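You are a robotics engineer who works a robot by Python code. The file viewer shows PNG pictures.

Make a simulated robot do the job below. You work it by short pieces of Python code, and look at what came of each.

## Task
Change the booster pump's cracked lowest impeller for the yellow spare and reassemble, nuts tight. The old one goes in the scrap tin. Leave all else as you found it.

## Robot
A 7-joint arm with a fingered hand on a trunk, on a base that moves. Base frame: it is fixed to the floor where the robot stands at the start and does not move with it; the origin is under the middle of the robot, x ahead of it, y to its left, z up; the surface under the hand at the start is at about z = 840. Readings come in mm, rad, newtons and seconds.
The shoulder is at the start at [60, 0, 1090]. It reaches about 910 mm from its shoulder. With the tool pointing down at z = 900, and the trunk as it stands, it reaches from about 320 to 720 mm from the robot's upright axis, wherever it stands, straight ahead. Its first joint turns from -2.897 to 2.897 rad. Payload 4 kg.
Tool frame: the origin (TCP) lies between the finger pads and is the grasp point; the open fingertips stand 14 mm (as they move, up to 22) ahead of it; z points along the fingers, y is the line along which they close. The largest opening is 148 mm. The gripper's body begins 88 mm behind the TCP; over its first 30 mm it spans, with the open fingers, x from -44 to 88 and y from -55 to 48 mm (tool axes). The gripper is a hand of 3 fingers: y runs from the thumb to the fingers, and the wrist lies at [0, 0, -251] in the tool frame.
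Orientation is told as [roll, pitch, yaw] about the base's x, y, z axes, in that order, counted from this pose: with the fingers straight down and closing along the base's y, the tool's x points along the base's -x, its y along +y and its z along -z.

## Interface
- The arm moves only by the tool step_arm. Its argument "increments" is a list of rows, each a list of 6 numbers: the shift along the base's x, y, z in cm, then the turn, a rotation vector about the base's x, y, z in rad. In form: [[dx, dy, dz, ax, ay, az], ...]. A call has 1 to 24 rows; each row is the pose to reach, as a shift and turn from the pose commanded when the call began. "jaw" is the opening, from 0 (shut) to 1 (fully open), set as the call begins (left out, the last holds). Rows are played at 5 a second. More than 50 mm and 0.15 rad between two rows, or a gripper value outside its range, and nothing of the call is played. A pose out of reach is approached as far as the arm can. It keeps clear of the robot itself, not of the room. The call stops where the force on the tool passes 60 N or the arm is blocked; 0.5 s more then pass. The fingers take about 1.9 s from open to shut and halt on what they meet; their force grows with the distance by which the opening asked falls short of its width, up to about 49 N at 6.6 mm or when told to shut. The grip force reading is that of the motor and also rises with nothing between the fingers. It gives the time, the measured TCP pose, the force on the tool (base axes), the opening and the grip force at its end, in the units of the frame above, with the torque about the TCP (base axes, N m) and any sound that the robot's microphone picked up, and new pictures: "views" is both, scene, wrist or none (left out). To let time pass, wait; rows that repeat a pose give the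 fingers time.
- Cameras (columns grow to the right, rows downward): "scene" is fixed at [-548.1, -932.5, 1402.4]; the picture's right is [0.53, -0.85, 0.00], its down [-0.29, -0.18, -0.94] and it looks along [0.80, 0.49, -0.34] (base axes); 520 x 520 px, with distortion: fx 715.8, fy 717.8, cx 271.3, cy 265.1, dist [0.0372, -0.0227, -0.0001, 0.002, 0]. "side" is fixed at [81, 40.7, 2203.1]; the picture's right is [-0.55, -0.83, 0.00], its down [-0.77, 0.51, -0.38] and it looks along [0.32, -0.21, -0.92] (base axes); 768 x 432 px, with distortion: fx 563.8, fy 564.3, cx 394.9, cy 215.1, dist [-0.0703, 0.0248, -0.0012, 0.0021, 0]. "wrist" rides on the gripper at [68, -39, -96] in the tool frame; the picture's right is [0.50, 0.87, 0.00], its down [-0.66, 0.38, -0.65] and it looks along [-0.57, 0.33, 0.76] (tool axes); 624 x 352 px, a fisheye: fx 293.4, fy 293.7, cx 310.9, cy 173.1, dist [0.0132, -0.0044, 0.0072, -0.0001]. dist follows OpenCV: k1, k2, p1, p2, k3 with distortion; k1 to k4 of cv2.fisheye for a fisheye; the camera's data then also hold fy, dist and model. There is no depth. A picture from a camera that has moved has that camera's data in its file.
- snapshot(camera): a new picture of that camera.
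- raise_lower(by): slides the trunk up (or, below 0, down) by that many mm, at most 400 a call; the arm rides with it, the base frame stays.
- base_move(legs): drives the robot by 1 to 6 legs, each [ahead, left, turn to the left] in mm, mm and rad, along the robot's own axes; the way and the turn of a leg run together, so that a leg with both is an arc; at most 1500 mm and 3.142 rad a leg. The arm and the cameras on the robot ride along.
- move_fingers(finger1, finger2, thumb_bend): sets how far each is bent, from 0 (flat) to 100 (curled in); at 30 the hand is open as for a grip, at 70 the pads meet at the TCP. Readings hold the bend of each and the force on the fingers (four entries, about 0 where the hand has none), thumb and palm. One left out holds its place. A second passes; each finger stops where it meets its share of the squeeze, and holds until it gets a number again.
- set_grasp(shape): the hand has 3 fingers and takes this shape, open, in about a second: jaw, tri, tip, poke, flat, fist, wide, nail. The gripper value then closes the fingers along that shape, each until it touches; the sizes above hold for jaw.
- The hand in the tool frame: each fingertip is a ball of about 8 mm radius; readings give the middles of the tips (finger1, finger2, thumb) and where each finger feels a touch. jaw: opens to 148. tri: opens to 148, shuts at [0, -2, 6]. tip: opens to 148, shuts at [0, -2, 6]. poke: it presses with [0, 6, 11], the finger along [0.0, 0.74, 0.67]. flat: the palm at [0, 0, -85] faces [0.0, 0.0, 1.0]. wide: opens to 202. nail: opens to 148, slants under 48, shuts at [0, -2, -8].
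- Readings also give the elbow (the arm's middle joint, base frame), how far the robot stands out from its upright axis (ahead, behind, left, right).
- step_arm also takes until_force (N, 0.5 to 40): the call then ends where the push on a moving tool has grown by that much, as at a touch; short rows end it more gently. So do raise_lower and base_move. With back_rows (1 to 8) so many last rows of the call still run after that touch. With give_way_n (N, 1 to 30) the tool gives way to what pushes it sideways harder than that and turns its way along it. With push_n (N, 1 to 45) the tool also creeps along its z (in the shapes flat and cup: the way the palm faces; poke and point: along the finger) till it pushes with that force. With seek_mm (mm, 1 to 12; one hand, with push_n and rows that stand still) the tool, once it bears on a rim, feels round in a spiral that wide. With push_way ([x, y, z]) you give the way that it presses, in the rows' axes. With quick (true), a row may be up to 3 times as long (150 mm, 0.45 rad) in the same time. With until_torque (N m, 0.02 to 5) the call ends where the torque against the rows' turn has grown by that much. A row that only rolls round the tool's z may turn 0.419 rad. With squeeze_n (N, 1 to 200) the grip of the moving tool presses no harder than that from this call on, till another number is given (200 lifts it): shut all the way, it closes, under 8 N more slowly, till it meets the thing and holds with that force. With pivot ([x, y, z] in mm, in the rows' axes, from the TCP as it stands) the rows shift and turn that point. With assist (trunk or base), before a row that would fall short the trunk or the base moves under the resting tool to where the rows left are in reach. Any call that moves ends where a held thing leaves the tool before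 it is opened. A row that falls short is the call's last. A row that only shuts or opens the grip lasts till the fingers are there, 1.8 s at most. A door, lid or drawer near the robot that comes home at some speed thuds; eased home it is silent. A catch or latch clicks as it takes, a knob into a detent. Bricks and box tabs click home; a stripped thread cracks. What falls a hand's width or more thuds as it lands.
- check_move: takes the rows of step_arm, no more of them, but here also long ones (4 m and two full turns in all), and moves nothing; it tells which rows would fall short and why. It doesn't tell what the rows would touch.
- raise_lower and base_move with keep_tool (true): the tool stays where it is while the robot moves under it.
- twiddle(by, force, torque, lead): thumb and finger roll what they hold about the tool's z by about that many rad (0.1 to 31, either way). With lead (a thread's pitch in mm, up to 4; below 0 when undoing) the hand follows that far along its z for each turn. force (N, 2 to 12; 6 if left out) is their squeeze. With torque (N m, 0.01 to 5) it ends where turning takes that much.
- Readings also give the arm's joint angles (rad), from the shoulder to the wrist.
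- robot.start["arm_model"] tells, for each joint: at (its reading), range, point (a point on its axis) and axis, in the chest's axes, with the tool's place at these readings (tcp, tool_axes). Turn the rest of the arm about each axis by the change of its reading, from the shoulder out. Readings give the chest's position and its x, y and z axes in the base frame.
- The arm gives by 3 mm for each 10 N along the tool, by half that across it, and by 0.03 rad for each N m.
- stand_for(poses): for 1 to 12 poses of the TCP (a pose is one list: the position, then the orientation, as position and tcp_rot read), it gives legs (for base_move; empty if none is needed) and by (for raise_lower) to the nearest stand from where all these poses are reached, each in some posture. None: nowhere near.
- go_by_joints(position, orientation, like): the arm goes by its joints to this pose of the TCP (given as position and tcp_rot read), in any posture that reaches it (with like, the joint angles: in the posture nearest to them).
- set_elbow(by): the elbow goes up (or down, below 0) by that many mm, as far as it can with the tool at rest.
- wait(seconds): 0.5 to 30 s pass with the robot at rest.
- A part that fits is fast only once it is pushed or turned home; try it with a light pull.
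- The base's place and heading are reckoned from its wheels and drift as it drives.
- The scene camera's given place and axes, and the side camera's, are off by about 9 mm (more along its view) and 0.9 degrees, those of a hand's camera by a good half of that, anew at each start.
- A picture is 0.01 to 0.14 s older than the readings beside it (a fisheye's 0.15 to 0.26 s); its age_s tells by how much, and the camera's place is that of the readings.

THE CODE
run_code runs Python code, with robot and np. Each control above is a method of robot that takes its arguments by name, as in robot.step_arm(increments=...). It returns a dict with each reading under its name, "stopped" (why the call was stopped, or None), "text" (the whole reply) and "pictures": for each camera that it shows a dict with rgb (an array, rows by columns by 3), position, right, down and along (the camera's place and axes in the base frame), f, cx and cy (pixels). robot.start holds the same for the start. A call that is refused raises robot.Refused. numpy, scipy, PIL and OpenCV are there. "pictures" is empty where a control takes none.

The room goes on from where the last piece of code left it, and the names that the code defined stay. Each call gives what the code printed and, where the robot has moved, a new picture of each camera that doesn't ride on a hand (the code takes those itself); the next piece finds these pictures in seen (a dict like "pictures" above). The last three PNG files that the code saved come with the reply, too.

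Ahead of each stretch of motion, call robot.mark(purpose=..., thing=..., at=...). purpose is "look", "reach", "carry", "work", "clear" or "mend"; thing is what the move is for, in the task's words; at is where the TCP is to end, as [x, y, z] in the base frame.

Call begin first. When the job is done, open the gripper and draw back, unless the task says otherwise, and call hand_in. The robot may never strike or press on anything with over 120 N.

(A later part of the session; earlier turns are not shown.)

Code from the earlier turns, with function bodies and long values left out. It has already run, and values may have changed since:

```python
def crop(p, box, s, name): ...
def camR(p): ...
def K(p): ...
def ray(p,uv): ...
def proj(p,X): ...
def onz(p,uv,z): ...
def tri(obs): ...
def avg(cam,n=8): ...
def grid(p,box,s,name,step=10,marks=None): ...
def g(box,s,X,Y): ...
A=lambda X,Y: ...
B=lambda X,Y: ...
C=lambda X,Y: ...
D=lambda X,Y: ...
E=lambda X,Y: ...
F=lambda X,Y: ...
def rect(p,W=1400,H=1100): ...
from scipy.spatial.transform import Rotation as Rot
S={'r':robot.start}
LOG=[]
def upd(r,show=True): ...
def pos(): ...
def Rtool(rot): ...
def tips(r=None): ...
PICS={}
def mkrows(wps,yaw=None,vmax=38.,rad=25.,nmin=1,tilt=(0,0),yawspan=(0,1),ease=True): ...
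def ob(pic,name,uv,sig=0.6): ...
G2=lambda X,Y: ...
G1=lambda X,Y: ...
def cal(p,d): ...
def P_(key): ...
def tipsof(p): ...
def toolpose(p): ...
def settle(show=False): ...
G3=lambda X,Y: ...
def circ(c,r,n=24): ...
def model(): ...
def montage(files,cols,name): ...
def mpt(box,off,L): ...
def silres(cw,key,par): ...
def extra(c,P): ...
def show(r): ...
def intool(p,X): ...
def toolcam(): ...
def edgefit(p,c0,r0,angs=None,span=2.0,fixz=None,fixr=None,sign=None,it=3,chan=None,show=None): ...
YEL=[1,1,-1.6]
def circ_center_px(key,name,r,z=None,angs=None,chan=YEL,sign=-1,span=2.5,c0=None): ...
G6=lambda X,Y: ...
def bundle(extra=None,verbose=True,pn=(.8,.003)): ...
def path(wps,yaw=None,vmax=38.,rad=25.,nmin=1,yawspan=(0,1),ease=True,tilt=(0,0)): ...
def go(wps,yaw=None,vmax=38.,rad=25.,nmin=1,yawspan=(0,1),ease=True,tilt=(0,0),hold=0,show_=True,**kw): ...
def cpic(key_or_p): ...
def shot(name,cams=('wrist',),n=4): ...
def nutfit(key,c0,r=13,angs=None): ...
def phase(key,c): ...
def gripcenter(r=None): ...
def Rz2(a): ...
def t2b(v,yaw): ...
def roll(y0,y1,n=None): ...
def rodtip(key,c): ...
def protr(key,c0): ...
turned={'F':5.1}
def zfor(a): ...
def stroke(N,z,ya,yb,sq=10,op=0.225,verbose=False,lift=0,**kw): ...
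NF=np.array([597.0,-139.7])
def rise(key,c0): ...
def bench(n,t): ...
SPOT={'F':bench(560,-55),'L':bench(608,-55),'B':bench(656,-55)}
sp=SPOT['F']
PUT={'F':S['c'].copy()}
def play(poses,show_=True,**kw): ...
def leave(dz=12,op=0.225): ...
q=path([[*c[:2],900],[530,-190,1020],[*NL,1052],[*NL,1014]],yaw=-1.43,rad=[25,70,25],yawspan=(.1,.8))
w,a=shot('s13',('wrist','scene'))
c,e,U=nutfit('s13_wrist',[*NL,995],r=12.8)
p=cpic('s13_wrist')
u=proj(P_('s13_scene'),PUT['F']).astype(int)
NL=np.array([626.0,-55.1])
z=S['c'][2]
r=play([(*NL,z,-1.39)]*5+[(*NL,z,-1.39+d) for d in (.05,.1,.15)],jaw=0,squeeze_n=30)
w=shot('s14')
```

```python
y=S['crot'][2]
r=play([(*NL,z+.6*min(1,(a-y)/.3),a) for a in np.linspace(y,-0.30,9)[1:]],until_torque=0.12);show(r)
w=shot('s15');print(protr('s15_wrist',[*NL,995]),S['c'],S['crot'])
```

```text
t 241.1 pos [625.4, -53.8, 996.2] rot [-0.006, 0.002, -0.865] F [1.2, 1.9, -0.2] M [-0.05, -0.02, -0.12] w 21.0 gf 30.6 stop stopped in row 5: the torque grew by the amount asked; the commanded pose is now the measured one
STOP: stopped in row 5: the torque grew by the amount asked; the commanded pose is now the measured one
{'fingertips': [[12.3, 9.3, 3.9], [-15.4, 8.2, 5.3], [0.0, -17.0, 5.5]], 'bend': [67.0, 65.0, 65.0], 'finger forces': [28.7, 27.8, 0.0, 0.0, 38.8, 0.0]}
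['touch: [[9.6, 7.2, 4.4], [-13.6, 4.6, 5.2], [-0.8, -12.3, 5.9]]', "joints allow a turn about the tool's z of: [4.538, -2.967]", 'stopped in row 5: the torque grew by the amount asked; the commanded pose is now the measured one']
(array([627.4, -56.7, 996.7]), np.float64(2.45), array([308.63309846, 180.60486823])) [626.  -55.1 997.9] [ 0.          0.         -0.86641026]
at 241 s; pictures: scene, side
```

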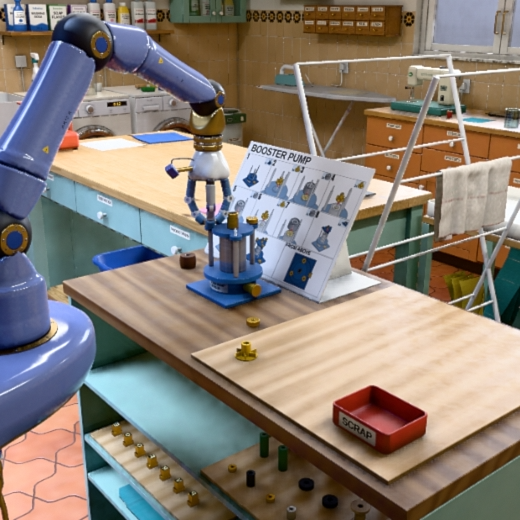

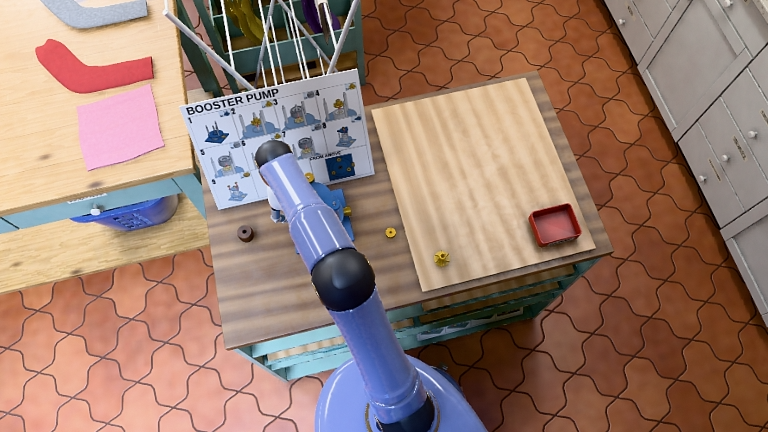

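```python
S['c']=np.array([625.5,-53.9,997.5]);S['crot']=np.array([0,0,-0.868])
y=S['crot'][2]
r=play([(*NL,998.2,a) for a in np.linspace(y,-0.30,5)[1:]]);show(r)
w=shot('s16');print(protr('s16_wrist',[*NL,995]))
r=stroke(NL,998.2,-1.41,-0.28,sq=15,verbose=True);turned['L']=1.09+1.13
w=shot('s17');print(protr('s17_wrist',[*NL,995]))
grid(w,(230,90,400,240),5,'a.png',10)
```

```text
t 242.3 pos [627.8, -55.0, 998.0] rot [-0.011, 0.002, -0.296] F [7.1, 1.5, -0.5] M [-0.1, 0.01, -0.02] w 20.5 gf 30.2 stop None
{'fingertips': [[18.6, 4.8, 5.7], [-6.1, 15.7, 2.8], [0.0, -17.0, 5.5]], 'bend': [65.0, 69.0, 65.0], 'finger forces': [27.6, 24.3, 0.0, 0.0, 40.6, 0.0]}
['touch: [[13.7, 3.0, 4.9], [-4.2, 10.3, 2.3], [0.9, -13.8, 5.8]]', "joints allow a turn about the tool's z of: [5.061, -2.269]"]
(array([626.3, -53.8, 994.3]), np.float64(2.65), array([312.88529216, 174.21937251]))
[-0.3, -0.5, 1.1] | 247.1 [1.1, 0.1, 1.0] [-0.01, 0.01, -0.03] 19.3 [0.  0.4] None
(array([627.2, -53.9, 995.5]), np.float64(2.1), array([312.57056589, 177.02592608]))
at 247 s; pictures: scene, side, a.png
```

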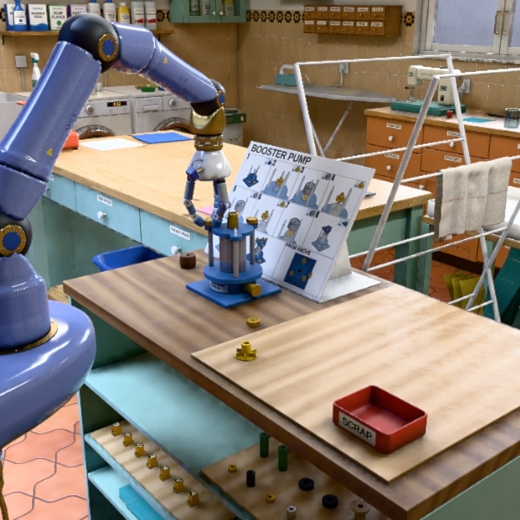

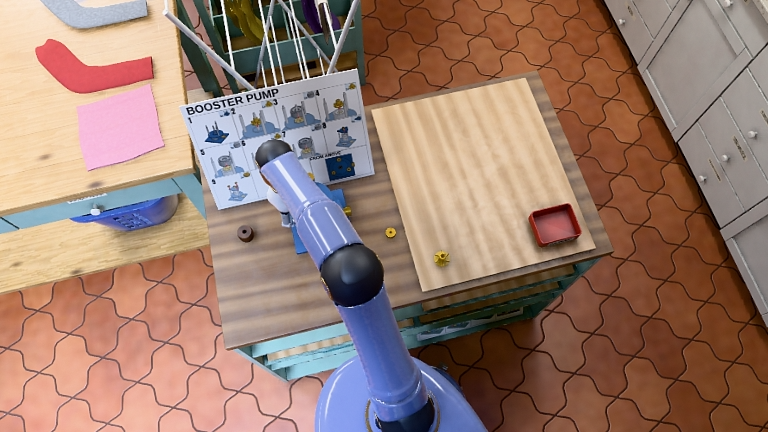

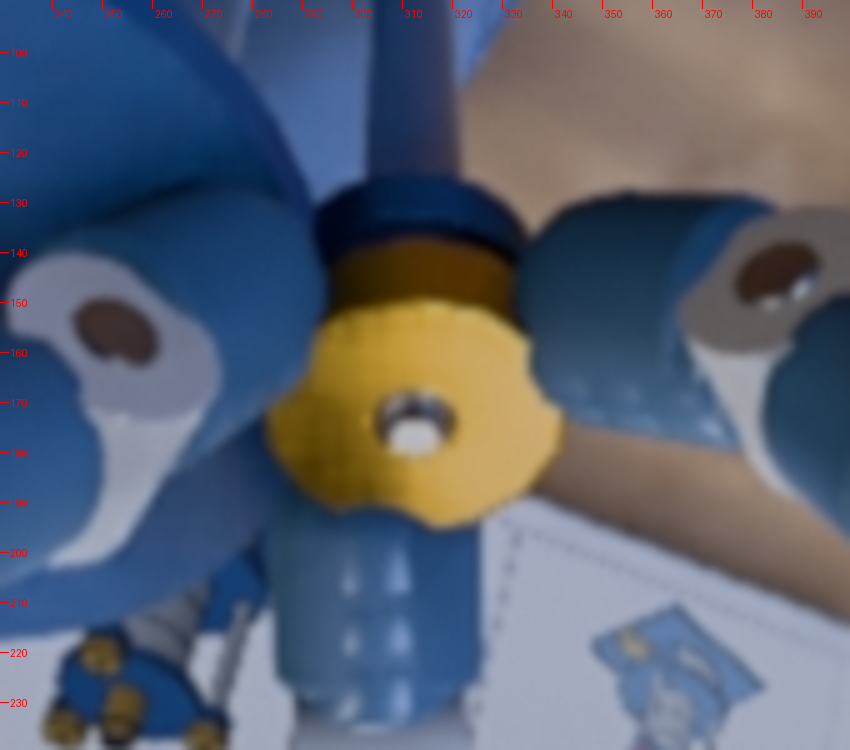

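```python
RT=24.7
def thumb_at(N,a,rho,z,yaw):
    d=yaw-np.pi/2
    return (*(np.array(N)+rho*np.array([np.cos(a),np.sin(a)])-RT*np.array([np.cos(d),np.sin(d)])),z,yaw)
y=S['crot'][2];a0=y-np.pi/2;c=S['c'].copy();rho=9.5
e=thumb_at(NL,a0,rho,1012.3,y)
r=play([(*c,y)]+path([[*c[:2],1014],[*e[:2],1014.5],e[:3]],vmax=8,rad=5),jaw=0.225);show(r)
r=play([e]*3+[thumb_at(NL,a0+k*np.pi/6,rho,1012.3,y) for k in range(1,22)],push_n=7);show(r)
w=shot('s18');
print(protr('s18_wrist',[*NL,997]))
grid(w,(180,60,400,240),5,'a.png',10)
```

```text
t 249.6 pos [629.4, -39.9, 1011.1] rot [-0.006, 0.0, -0.271] F [-0.3, -0.1, -0.7] M [0.03, 0.02, 0.0] w 34.7 gf 0.0 stop None
{'fingertips': [[21.3, 13.2, 6.3], [-21.1, 12.4, 6.1], [-0.9, -25.2, 4.6]], 'bend': [61.0, 61.0, 60.0], 'finger forces': [0.0, 0.0, 0.0, 0.1, 0.0, 0.1]}
["joints allow a turn about the tool's z of: [5.061, -2.269]"]
t 254.9 pos [623.3, -28.6, 1008.8] rot [-0.006, 0.0, -0.271] F [-0.4, -0.2, -0.4] M [0.04, -0.02, -0.01] w 32.9 gf 0.1 stop None
{'fingertips': [[21.3, 13.2, 6.3], [-21.1, 12.4, 6.1], [-0.4, -30.3, 7.8]], 'bend': [61.0, 61.0, 60.0], 'finger forces': [0.0, 0.0, 0.0, 0.0, 0.2, 0.0]}
["joints allow a turn about the tool's z of: [5.061, -2.443]"]
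(array([628.7, -57.2, 997. ]), np.float64(6.5), array([240.97721889, 162.89369473]))
at 255 s; pictures: scene, side, a.png
```

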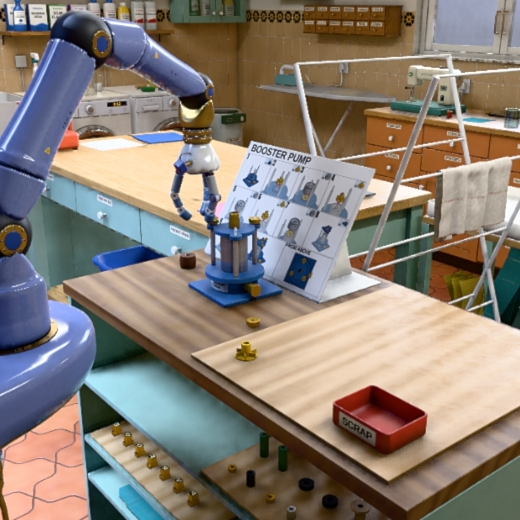

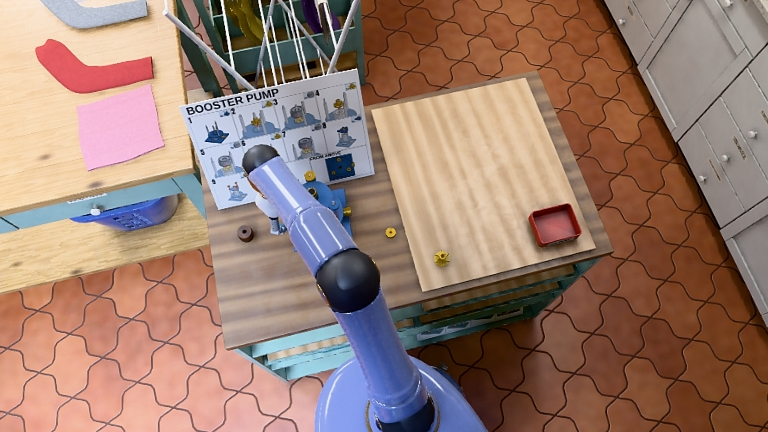

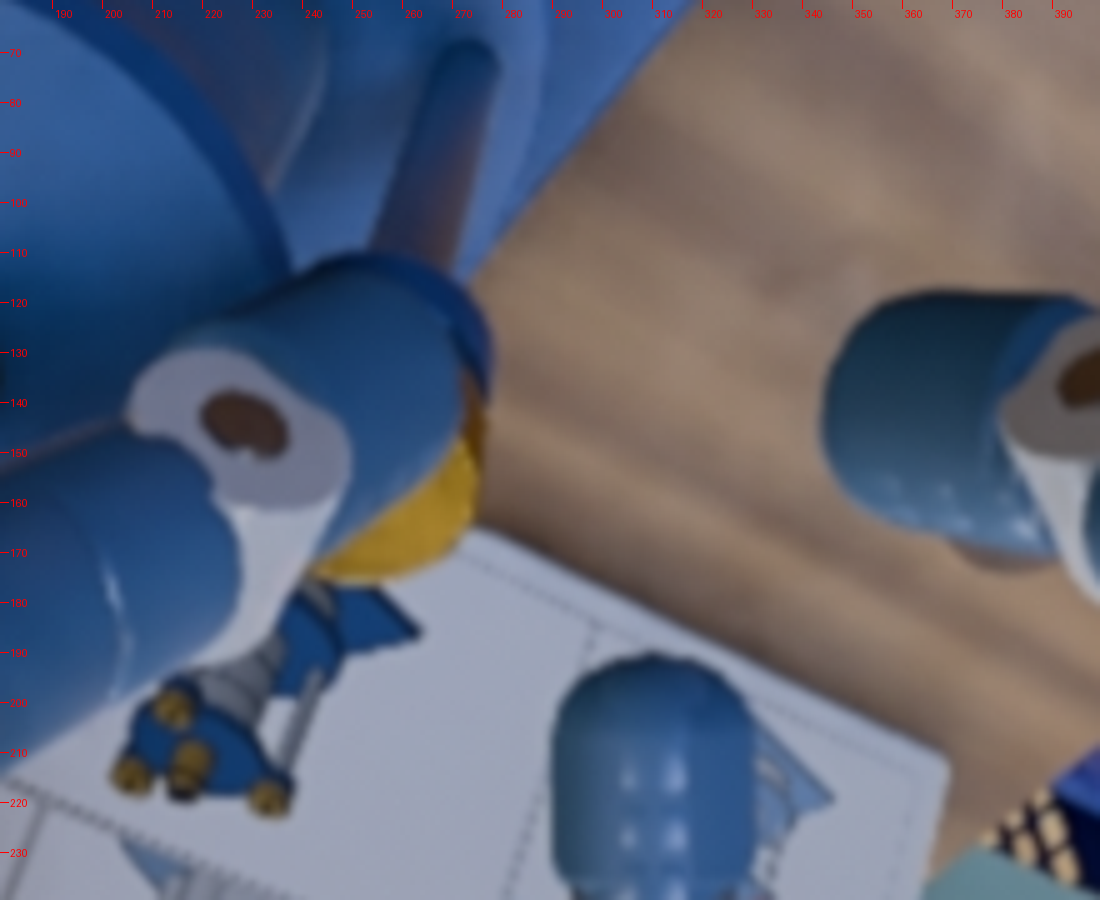

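```python
print(r['text'])
a,b=shot('s18',('scene','side'))
grid(a,(180,190,290,315),7,'t1.png',10);grid(PICS['s13_scene'],(180,190,290,315),7,'t2.png',10);montage(['t1.png','t2.png'],2,'a.png')
grid(b,(280,165,365,260),8,'t1.png',10);grid(PICS['s0_side'],(280,165,365,260),8,'t2.png',10);montage(['t1.png','t2.png'],2,'b.png')
```

```text
t: 254.9
position: [623.3, -28.6, 1008.8]
tcp_rot: [-0.006, 0.0, -0.271]
force: [-0.4, -0.2, -0.4]
moment: [0.04, -0.02, -0.01]
grip_width: 32.9
grasp_force: 0.1
shape: tip
bend: [61.0, 61.0, 60.0]
finger forces: [0.0, 0.0, 0.0, 0.0, 0.2, 0.0]
fingertips: [[21.3, 13.2, 6.3], [-21.1, 12.4, 6.1], [-0.4, -30.3, 7.8]]
joint angles: [0.129, 0.508, 0.148, 1.508, -0.086, 1.131, -1.264]
elbow: [313.4, -35.8, 1362.9]
joints allow a turn about the tool's z of: [5.061, -2.443]
trunk travel left (down, up): [-524.0, 66.0]
robot x, y, heading: [66.1, -14.7, 0.003]
stands out: [628.0, 326.0, 322.0, 276.0]
chest position: [61.2, -15.1, 1090.0]
chest axes: [[1.0, -0.0004, -0.0002], [0.0004, 1.0, 0.0001], [0.0002, -0.0001, 1.0]]
at 255 s; pictures: a.png, b.png
```

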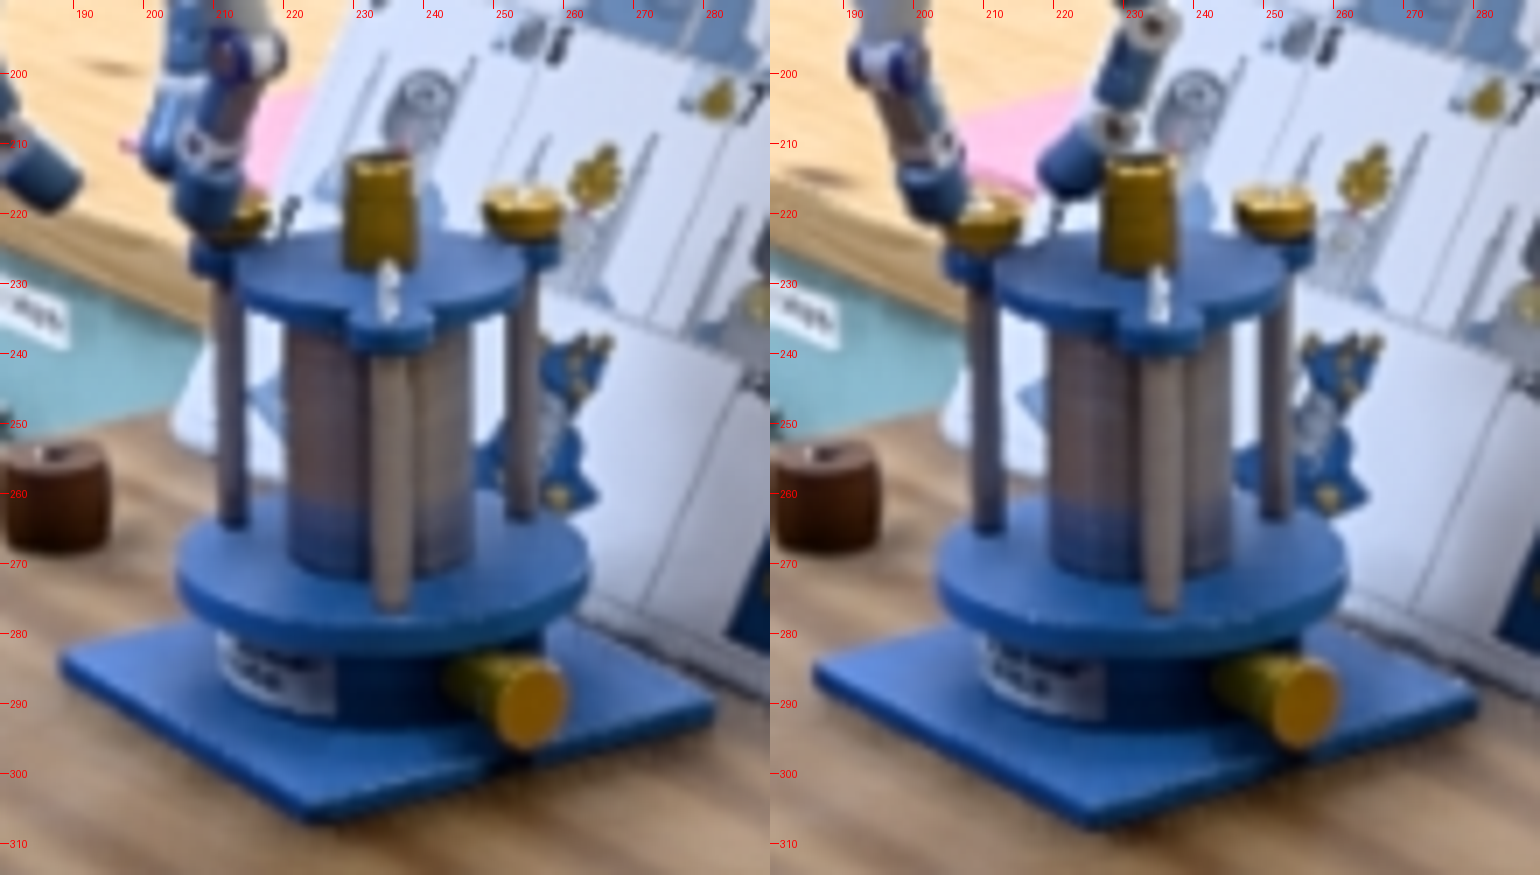

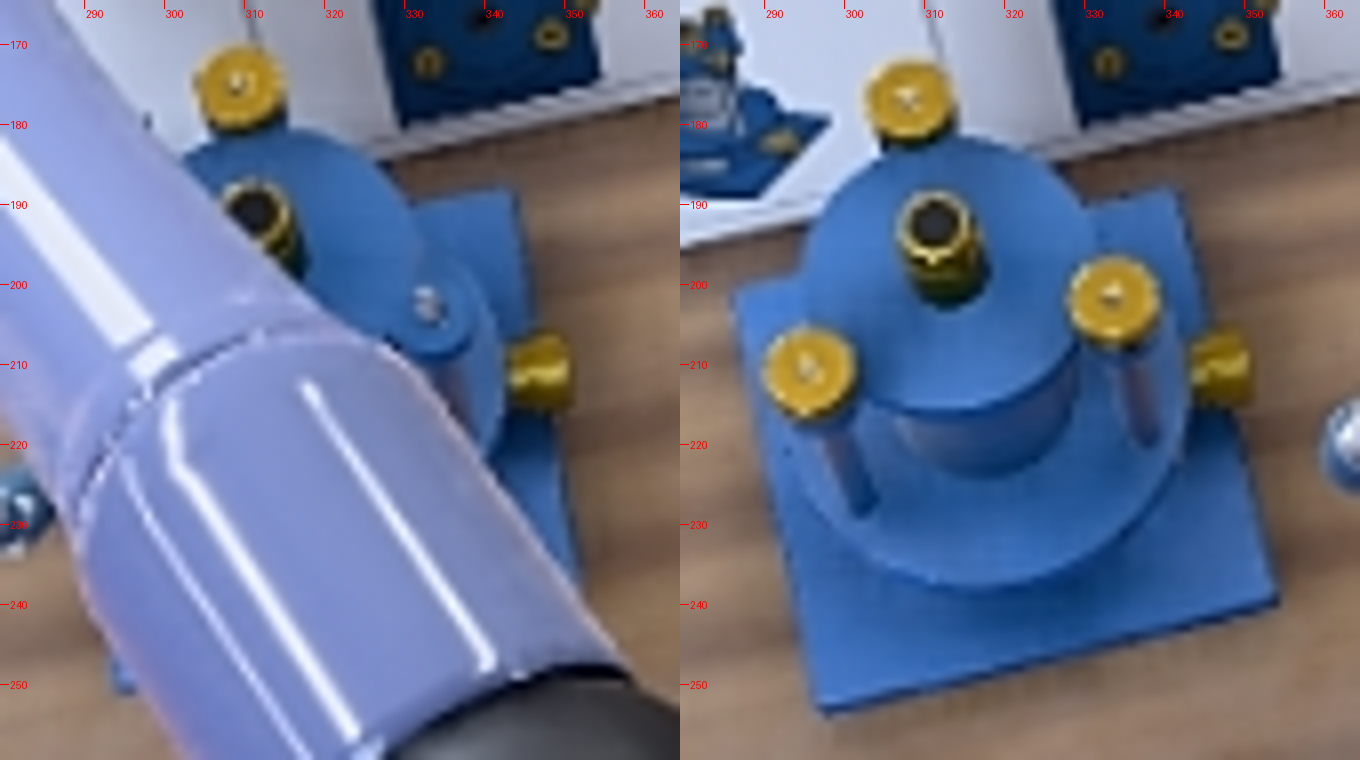

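```python
NL=np.array([632.6,-56.8])
robot.mark(purpose='mend',thing='left nut: grip anew',at=[*NL,999])
c=S['c'].copy();print(c)
r=go([[*c[:2],1021],[*NL,1022],[*NL,1016]],yaw=-1.40,vmax=8,rad=6,yawspan=(.25,1));show(r)
w,a,b=shot('s19',('wrist','scene','side'))
c,e,U=nutfit('s19_wrist',[*NL,997],r=12.8);print(np.round(c,1),e,np.round(w['tcp'],1),protr('s19_wrist',c))
grid(w,(200,60,400,260),5,'a.png',10,marks=U)
```

```text
[ 623.69595786  -28.73655201 1008.8       ]
t 257.9 pos [631.0, -57.5, 1017.6] rot [-0.007, 0.002, -1.386] F [-0.5, 0.4, 0.0] M [0.02, 0.0, -0.03] w 32.7 gf 0.0 stop None
{'fingertips': [[21.3, 13.2, 6.3], [-21.1, 12.4, 6.1], [0.3, -24.2, 5.1]], 'bend': [61.0, 61.0, 61.0], 'finger forces': [0.1, 0.1, 0.0, 0.1, 0.1, 0.1]}
["joints allow a turn about the tool's z of: [3.84, -3.316]"]
[635.5 -56.2 994.1] 0.13377373577048246 [ 631.   -58.8 1017. ] (array([635.5, -56.3, 994.1]), np.float64(2.0), array([315.68118787, 150.01985586]))
at 258 s; pictures: scene, side, a.png
```

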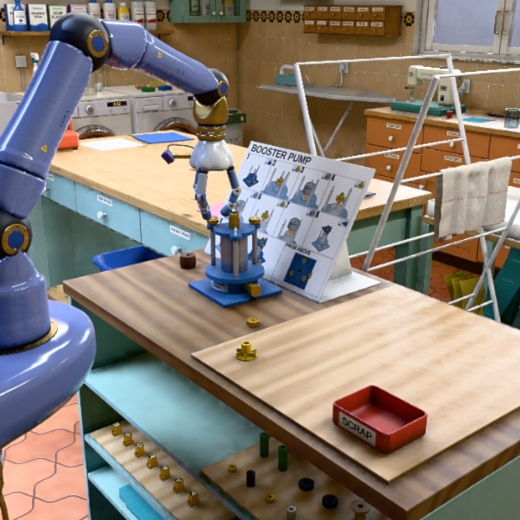

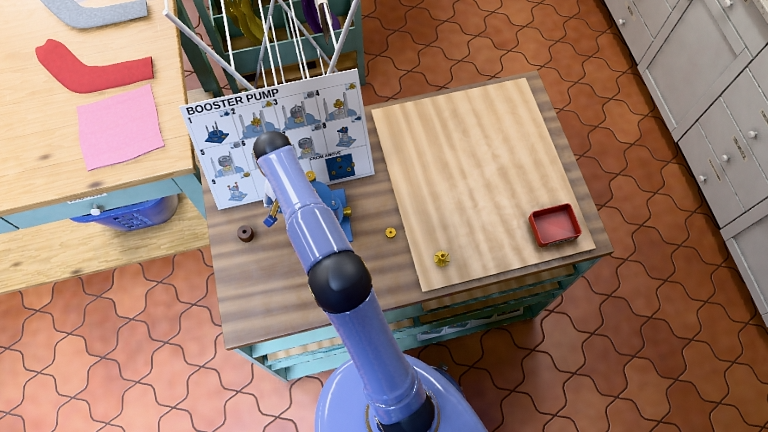

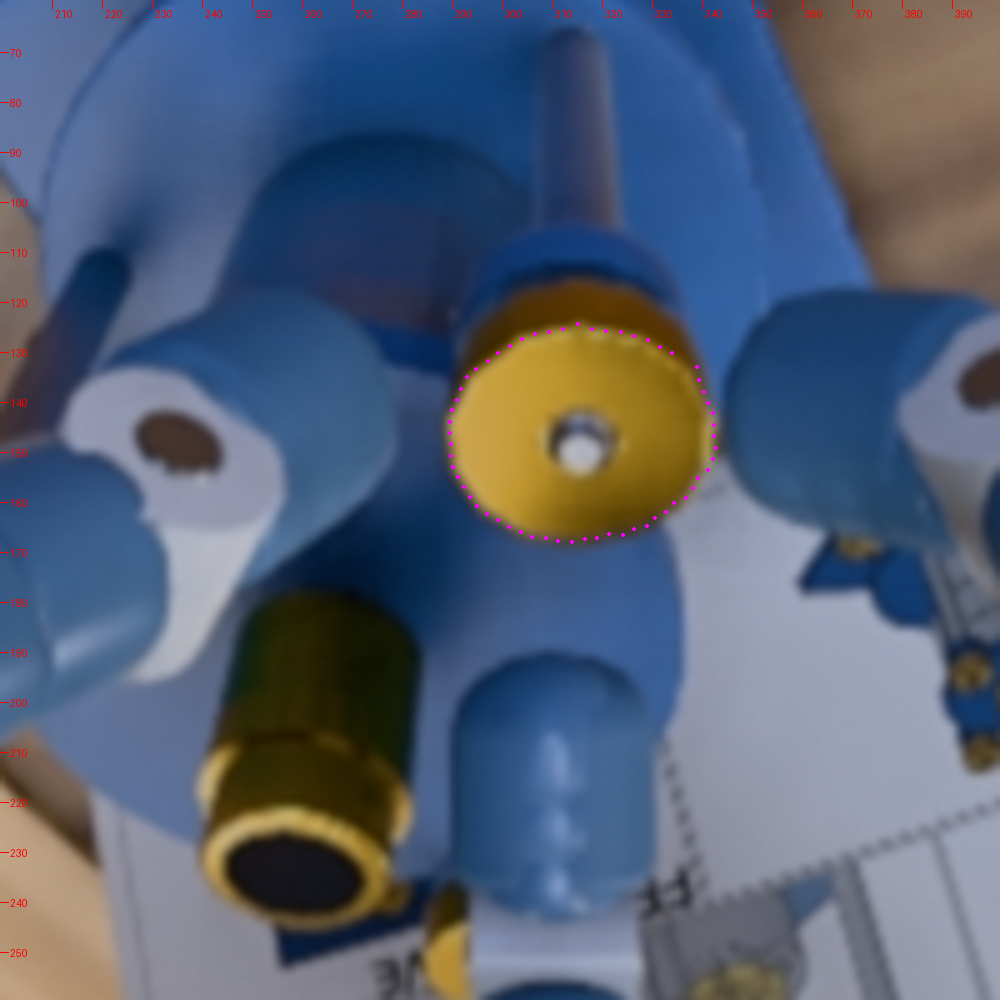

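```python
KF={'P':np.r_[[.5**2]*3,[.002**2]*3]}
RM=np.r_[[1.0**2]*3,[.004**2]*3]
def kf_update(m,rot):
    res=np.r_[np.array(m)-S['c'],np.array(rot)-S['crot']];res[5]=(res[5]+np.pi)%(2*np.pi)-np.pi
    Kg=KF['P']/(KF['P']+RM);d=Kg*res;KF['P']=(1-Kg)*KF['P']
    S['c']=S['c']+d[:3];S['crot']=S['crot']+d[3:];return res
_play=play
def play(poses,show_=True,**kw):
    r=_play(poses,show_,**kw);st=r['stopped']
    KF['P']=KF['P']+np.r_[[.03**2]*3,[.0001**2]*3]
    if st is not None and "row's line" in st: KF['P'][2]=1.0
    elif st is not None: S['c']=(S['c']+np.array(r['position']))/2;S['crot']=np.array(r['tcp_rot'])*[.5,.5,1];KF['P']=RM*.7
    elif 'push_n' in kw: KF['P'][2]=1.0
    elif 'give_way_n' in kw or 'seek_mm' in kw: KF['P']=RM.copy()
    elif np.linalg.norm(r['force'])<2.2: kf_update(r['position'],r['tcp_rot'])
    return r
S['c']=S['c']+[-.8,-.4,1.3];S['crot']=S['crot']+[-.0065,.001,.009]
PICS['s19_wrist']['c']=S['c'].copy();PICS['s19_wrist']['crot']=S['crot'].copy()
p=cpic('s19_wrist');c=edgefit(p,[634,-56,996.3],12.8,fixz=996.3,chan=YEL,sign=-1)[0];print(c,nutfit('s19_wrist',c,r=12.8)[:2])
NL=c[:2].copy();YA,YB=-1.47,-0.34
r=go([[*NL,998.3]],yaw=YA+.02,vmax=5,ease=False,until_force=4);show(r)
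robot.mark(purpose='work',thing='left nut: unscrew',at=[*NL,1002])
z=S['c'][2];r=play([(*NL,z,YA+.02)]*2+[(*NL,z,a) for a in roll(YA+.02,YB)],jaw=0,squeeze_n=10);show(r);print(gripcenter(r));turned['L']+=1.1
for i in range(4):
    r=stroke(NL,998.3,YA,YB,verbose=True);turned['L']+=YB-YA
    if r['stopped']: break
w=shot('s20');print(turned['L']/6.283,protr('s20_wrist',[*NL,997]),S['c'],S['crot'])
```

```text
[633.9956482 -56.0956872 996.3      ] (array([634.52105931, -56.62044837, 995.2822143 ]), 0.16989139032490996)
t 259.1 pos [633.1, -56.0, 997.5] rot [0.001, -0.004, -1.446] F [0.3, -0.3, 0.9] M [0.02, 0.0, 0.01] w 32.7 gf 0.0 stop None
{'fingertips': [[21.3, 13.2, 6.3], [-21.1, 12.4, 6.1], [0.3, -24.2, 5.1]], 'bend': [61.0, 61.0, 61.0], 'finger forces': [0.1, 0.4, 0.0, 0.1, 0.0, 0.0]}
['touch: [-, [-19.5, 13.1, 14.5], -]', "joints allow a turn about the tool's z of: [3.84, -3.491]"]
t 260.6 pos [633.2, -55.6, 997.7] rot [0.002, 0.001, -0.333] F [-2.3, -0.8, 1.6] M [-0.02, 0.05, -0.02] w 19.5 gf 9.5 stop None
{'fingertips': [[14.5, 8.8, 6.3], [-16.2, 8.6, 5.1], [-0.2, -17.3, 6.6]], 'bend': [65.0, 65.0, 65.0], 'finger forces': [9.8, 8.0, 0.0, 0.0, 12.6, 0.0]}
['touch: [[10.6, 5.8, 5.5], [-11.1, 7.2, 4.9], [1.3, -13.0, 7.7]]', "joints allow a turn about the tool's z of: [4.887, -2.269]"]
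(array([-0.79478599,  0.22464958]), np.float64(17.534740183751072))
[-0.6, -0.2, 1.8] | 264.8 [-1.4, 3.4, 0.5] [-0.01, 0.01, -0.01] 22.5 [-0.  -1.3] None
[-0.8, 1.0, 0.5] | 269.1 [-2.2, 3.1, 1.2] [0.04, 0.03, -0.03] 21.4 [0.2 0.2] None
[-0.3, 0.2, 1.3] | 273.2 [-0.5, -0.2, 0.2] [-0.02, 0.01, -0.05] 20.3 [ 0.5 -1. ] None
[0.8, -0.1, 2.5] | 277.4 [-3.5, -0.7, 0.7] [0.01, 0.04, -0.04] 21.6 [-0.2  0.8] None
1.2478115549896545 (array([635.8, -55.4, 996.9]), np.float64(1.15), array([311.75642043, 178.13286795])) [633.9956482 -56.0956872 998.3      ] [ 0.    0.   -0.34]
at 277 s; pictures: scene, side
```

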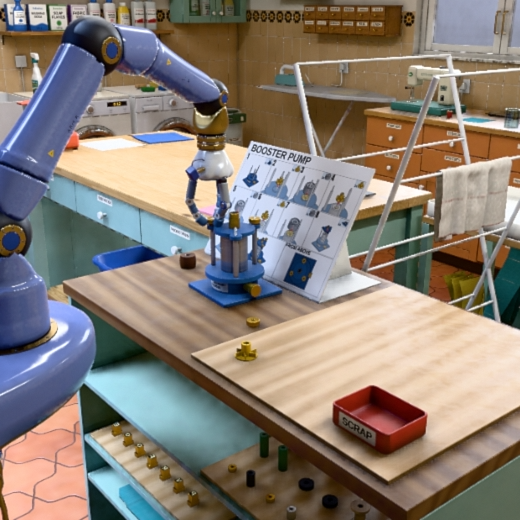

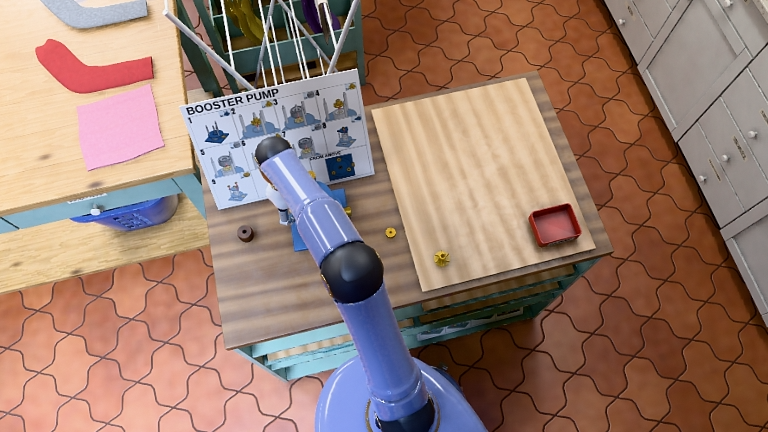

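```python
def unscrew(k,N,upto=4.2,z0=998.0):
    i=0
    while turned[k]/6.283<upto:
        z=max(998.4,z0+turned[k]/6.283*1.0-0.4)
        r=stroke(N,z,YA,YB,verbose=True);turned[k]+=YB-YA;i+=1
        if r['stopped']: return r
        if i%4==0 or turned[k]/6.283>3.7:
            shot('tmp',n=2);print('   turns',round(turned[k]/6.283,2),protr('tmp_wrist',[*(N+[1,.3]),z-1.5]))
    return r
r=unscrew('L',NL)
robot.mark(purpose='carry',thing='left nut',at=[*SPOT['L'],855])
r=play([(*NL,S['c'][2]+d,YB) for d in (3,7,12,17)],until_force=4);show(r)
w,a=shot('s21',('wrist','scene'))
grid(w,(230,70,400,240),5,'t1.png',10);grid(a,(185,185,245,245),14,'t2.png',10);montage(['t1.png','t2.png'],2,'a.png')
```

```text
[-0.8, 0.3, -0.3] | 281.6 [0.6, 3.7, 0.3] [-0.01, -0.01, -0.04] 23.2 [-0.   0.4] None
[0.0, 0.6, -0.9] | 285.7 [-1.7, -0.1, 0.4] [-0.04, 0.02, -0.06] 19.8 [-0.5 -0. ] None
[0.7, -0.3, 0.3] | 289.7 [-1.0, 1.6, -2.0] [0.01, 0.01, -0.04] 21.5 [-0.4 -0.4] None
[-0.9, -0.5, 0.2] | 293.6 [1.7, 0.2, -0.2] [-0.01, -0.02, 0.0] 22.6 [ 0.6 -0.3] None
   turns 1.97 (array([634.4, -55.8, 997.1]), np.float64(0.4), array([311.06403374, 172.92080927]))
[0.6, 0.5, -0.3] | 297.6 [0.2, -2.1, 0.9] [0.0, 0.05, 0.01] 19.1 [2.3 0.2] None
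[0.1, -0.3, -0.3] | 301.6 [-3.9, 1.8, 0.5] [0.02, 0.05, -0.04] 18.2 [ 0.6 -0.9] None
[0.2, -0.2, -0.1] | 305.6 [-0.5, 1.5, 0.2] [-0.03, 0.02, -0.02] 20.7 [ 0.4 -0.4] None
[0.2, -0.1, -0.3] | 309.7 [-3.0, -0.2, 0.6] [0.0, 0.04, -0.01] 20.5 [-0.5 -0.6] None
   turns 2.69 (array([635.6, -55.8, 997.8]), np.float64(0.0), array([310.64348724, 174.54068131]))
[-0.2, -0.9, -0.6] | 313.8 [-0.6, 0.3, -0.2] [0.01, 0.03, 0.0] 20.8 [ 0.4 -0.2] None
[-0.9, -0.2, -0.7] | 318.2 [0.0, -0.8, -0.1] [0.0, 0.01, -0.02] 19.5 [ 0.  -0.3] None
[0.2, 0.1, -0.1] | 322.3 [-1.7, 3.6, 0.2] [0.01, 0.0, -0.03] 22.1 [ 0.7 -0. ] None
[-0.6, 0.6, 1.1] | 326.3 [-0.2, 0.2, 0.5] [0.0, -0.01, -0.03] 22.3 [-0.2  0.1] None
   turns 3.41 (array([634.7, -56. , 998.8]), np.float64(-0.9), array([310.53744262, 171.9849847 ]))
[0.4, 0.2, 1.0] | 330.6 [-4.3, 1.0, -0.6] [0.0, 0.02, 0.01] 18.5 [0.  0.7] None
[0.4, 0.8, 0.2] | 335.4 [0.2, 0.1, 0.5] [-0.01, -0.01, 0.0] 23.0 [-0.1 -1. ] None
   turns 3.77 (array([634.9, -56.4, 998. ]), np.float64(-1.05), array([309.53007519, 170.14375   ]))
[-0.4, 0.3, 0.3] | 339.8 [0.0, -1.4, -0.6] [0.05, -0.04, -0.02] 19.5 [ 1.4 -0.7] None
   turns 3.95 (array([634.5, -55.7, 998.8]), np.float64(-1.25), array([311.79216667, 170.39364286]))
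[0.4, -0.9, -1.2] | 344.0 [-1.4, -0.5, 1.3] [-0.02, 0.01, 0.0] 17.5 [ 1.3 -0. ] None
   turns 4.13 (array([635. , -55.6, 999.4]), np.float64(-1.55), array([311.21133785, 171.49560761]))
[0.5, -0.2, -0.5] | 348.1 [-0.3, -0.1, 0.5] [-0.02, 0.03, -0.01] 19.4 [-0.1 -0.2] None
   turns 4.31 (array([634.4, -55.4, 999.5]), np.float64(-1.55), array([312.42824591, 170.32324219]))
t 349.3 pos [634.1, -55.9, 1019.4] rot [0.002, -0.004, -0.338] F [-0.7, 0.2, 0.3] M [0.01, 0.01, 0.01] w 20.7 gf 7.5 stop None
{'fingertips': [[16.3, 9.4, 5.5], [-16.2, 8.1, 6.4], [-0.4, -18.4, 6.1]], 'bend': [65.0, 65.0, 64.0], 'finger forces': [6.5, 7.1, 0.0, 0.0, 7.0, 0.1]}
['touch: [[11.4, 6.1, 5.1], [-10.3, 6.8, 5.8], [0.8, -12.7, 6.0]]', "joints allow a turn about the tool's z of: [4.887, -2.269]"]
at 349 s; pictures: scene, side, a.png
```

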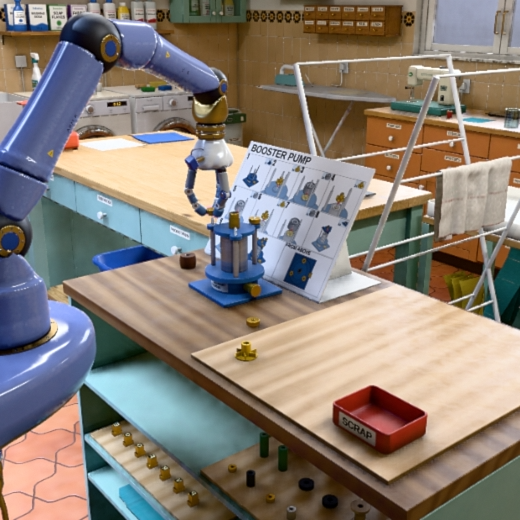

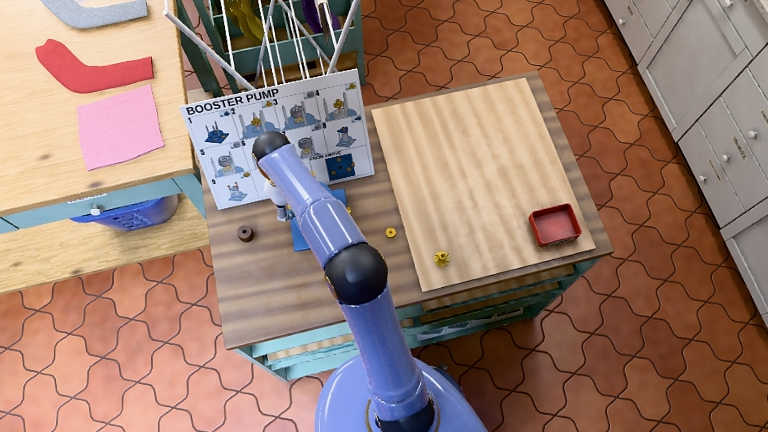

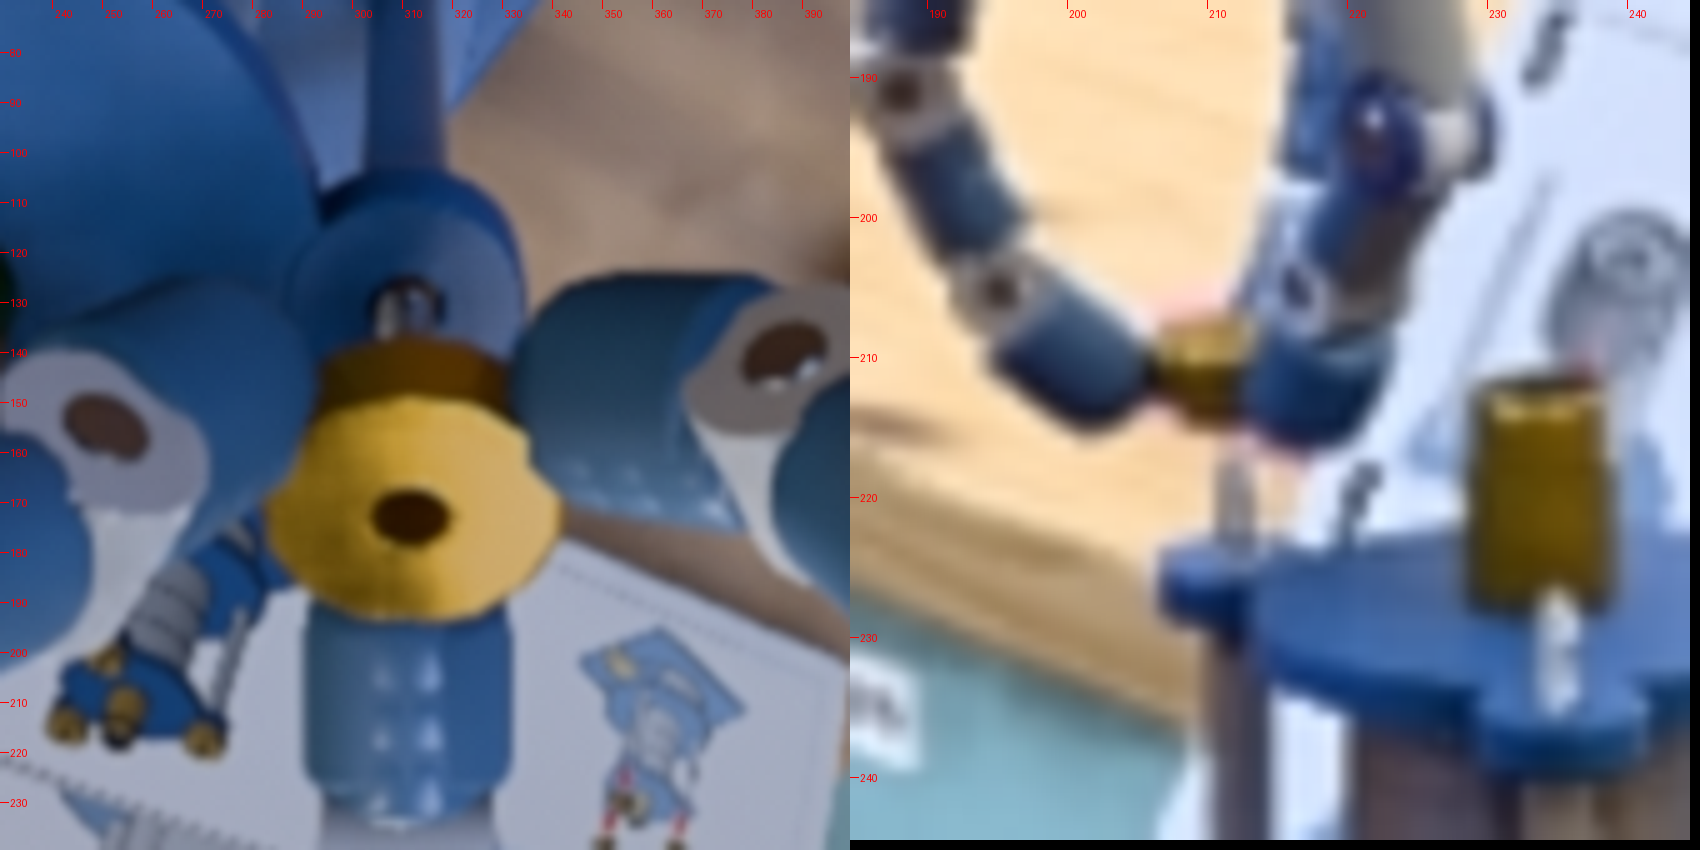

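```python
sp=SPOT['L']
q=path([[*NL,1050],[575,-205,1045],[*sp,960],[*sp,862]],yaw=-0.85,rad=[20,50,40],yawspan=(.1,.85))
r=play(q+[(*sp,858,-0.85),(*sp,855.6,-0.85)]);show(r)
PUT['L']=np.array([*sp,855.6])
w=shot('s22')
# new pump pose
th=-0.066;PC=np.array([636.2,-105.7])+[3.4,-2.1]
NB=PC+Rz2(th)@(np.array([685.2,-122.7])-[636.2,-105.7]);print(NB,PC+Rz2(th)@(np.array([626.0,-55.1])-[636.2,-105.7]),NL)
grid(w,(230,70,400,240),5,'a.png',10)
```

```text
t 352.4 pos [554.5, -257.0, 854.1] rot [0.004, 0.0, -0.846] F [0.3, 0.2, 0.4] M [0.03, -0.03, -0.04] w 20.1 gf 6.6 stop None
{'fingertips': [[16.3, 9.4, 5.5], [-14.9, 7.7, 5.7], [-0.4, -18.4, 6.1]], 'bend': [65.0, 65.0, 64.0], 'finger forces': [7.5, 7.9, 0.0, 0.0, 7.4, 0.1]}
['touch: [[11.1, 6.5, 4.4], [-9.3, 6.8, 7.5], [1.0, -13.1, 5.1]]', "joints allow a turn about the tool's z of: [5.061, -2.443]"]
[ 687.37213113 -127.99464007] [632.75938352 -56.63745544] [633.9956482 -56.0956872]
at 352 s; pictures: scene, side, a.png
```

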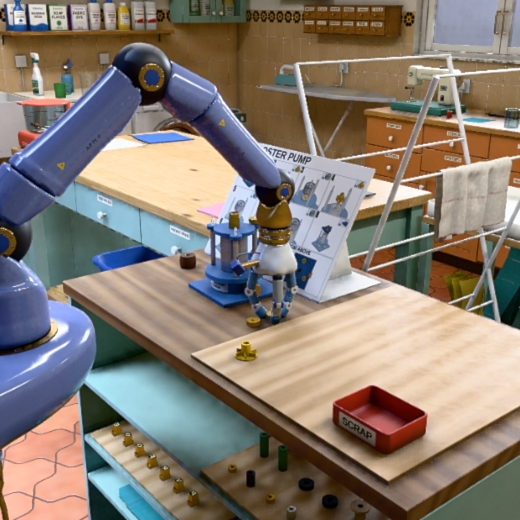

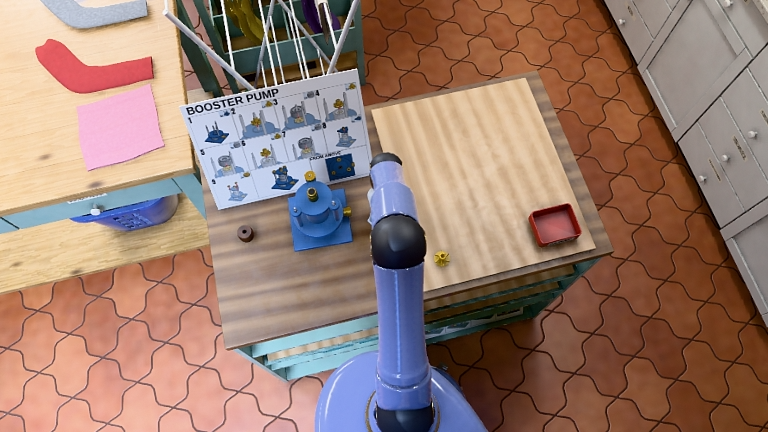

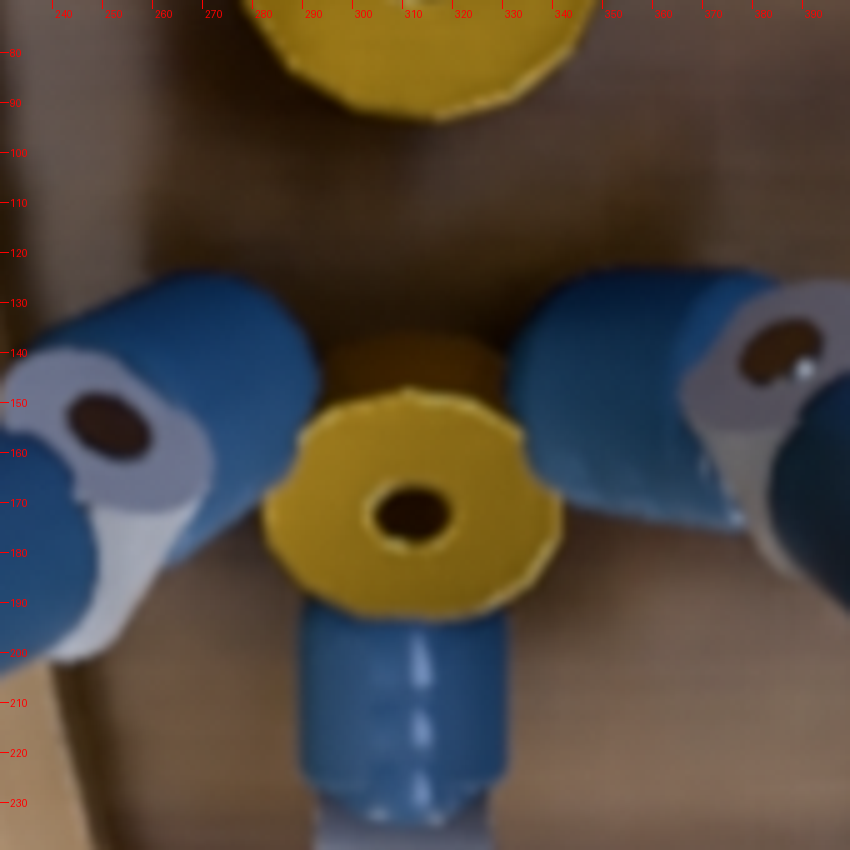

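```python
NB=np.array([688.3,-127.5])
robot.mark(purpose='reach',thing='far nut',at=[*NB,998])
c=S['c'].copy()
q=path([[*c[:2],900],[620,-215,1020],[*NB,1050],[*NB,1015]],yaw=YA+.02,rad=[25,60,22],yawspan=(.1,.8))
r=play([(*c,-0.85)]+q,jaw=0.225)
w,a=shot('s23',('wrist','scene'))
c,e,U=nutfit('s23_wrist',[*NB,995],r=12.8);print(np.round(c,1),e,np.round(w['tcp'],1))
p=cpic('s23_wrist');cB=edgefit(p,c,12.8,fixz=996.0,chan=YEL,sign=-1);print(cB[:3],protr('s23_wrist',c))
grid(w,(200,50,420,240),5,'a.png',10,marks=U)
```

```text
t 356.2 pos [687.1, -127.1, 1015.6] rot [0.001, 0.0, -1.449] F [-0.5, -0.6, -1.0] M [0.01, -0.01, -0.01] w 32.6 gf 0.1 stop None
[ 688.  -128.2  995.4] 0.12153266800382934 [ 686.1 -127.8 1015.4]
(array([ 687.76152417, -127.89688781,  996.        ]), np.float64(12.719857928759104), 0.12029229683444154) (array([ 688.1, -128.3,  995.3]), np.float64(2.25), array([309.29346471, 151.56494534]))
at 356 s; pictures: scene, side, a.png
```

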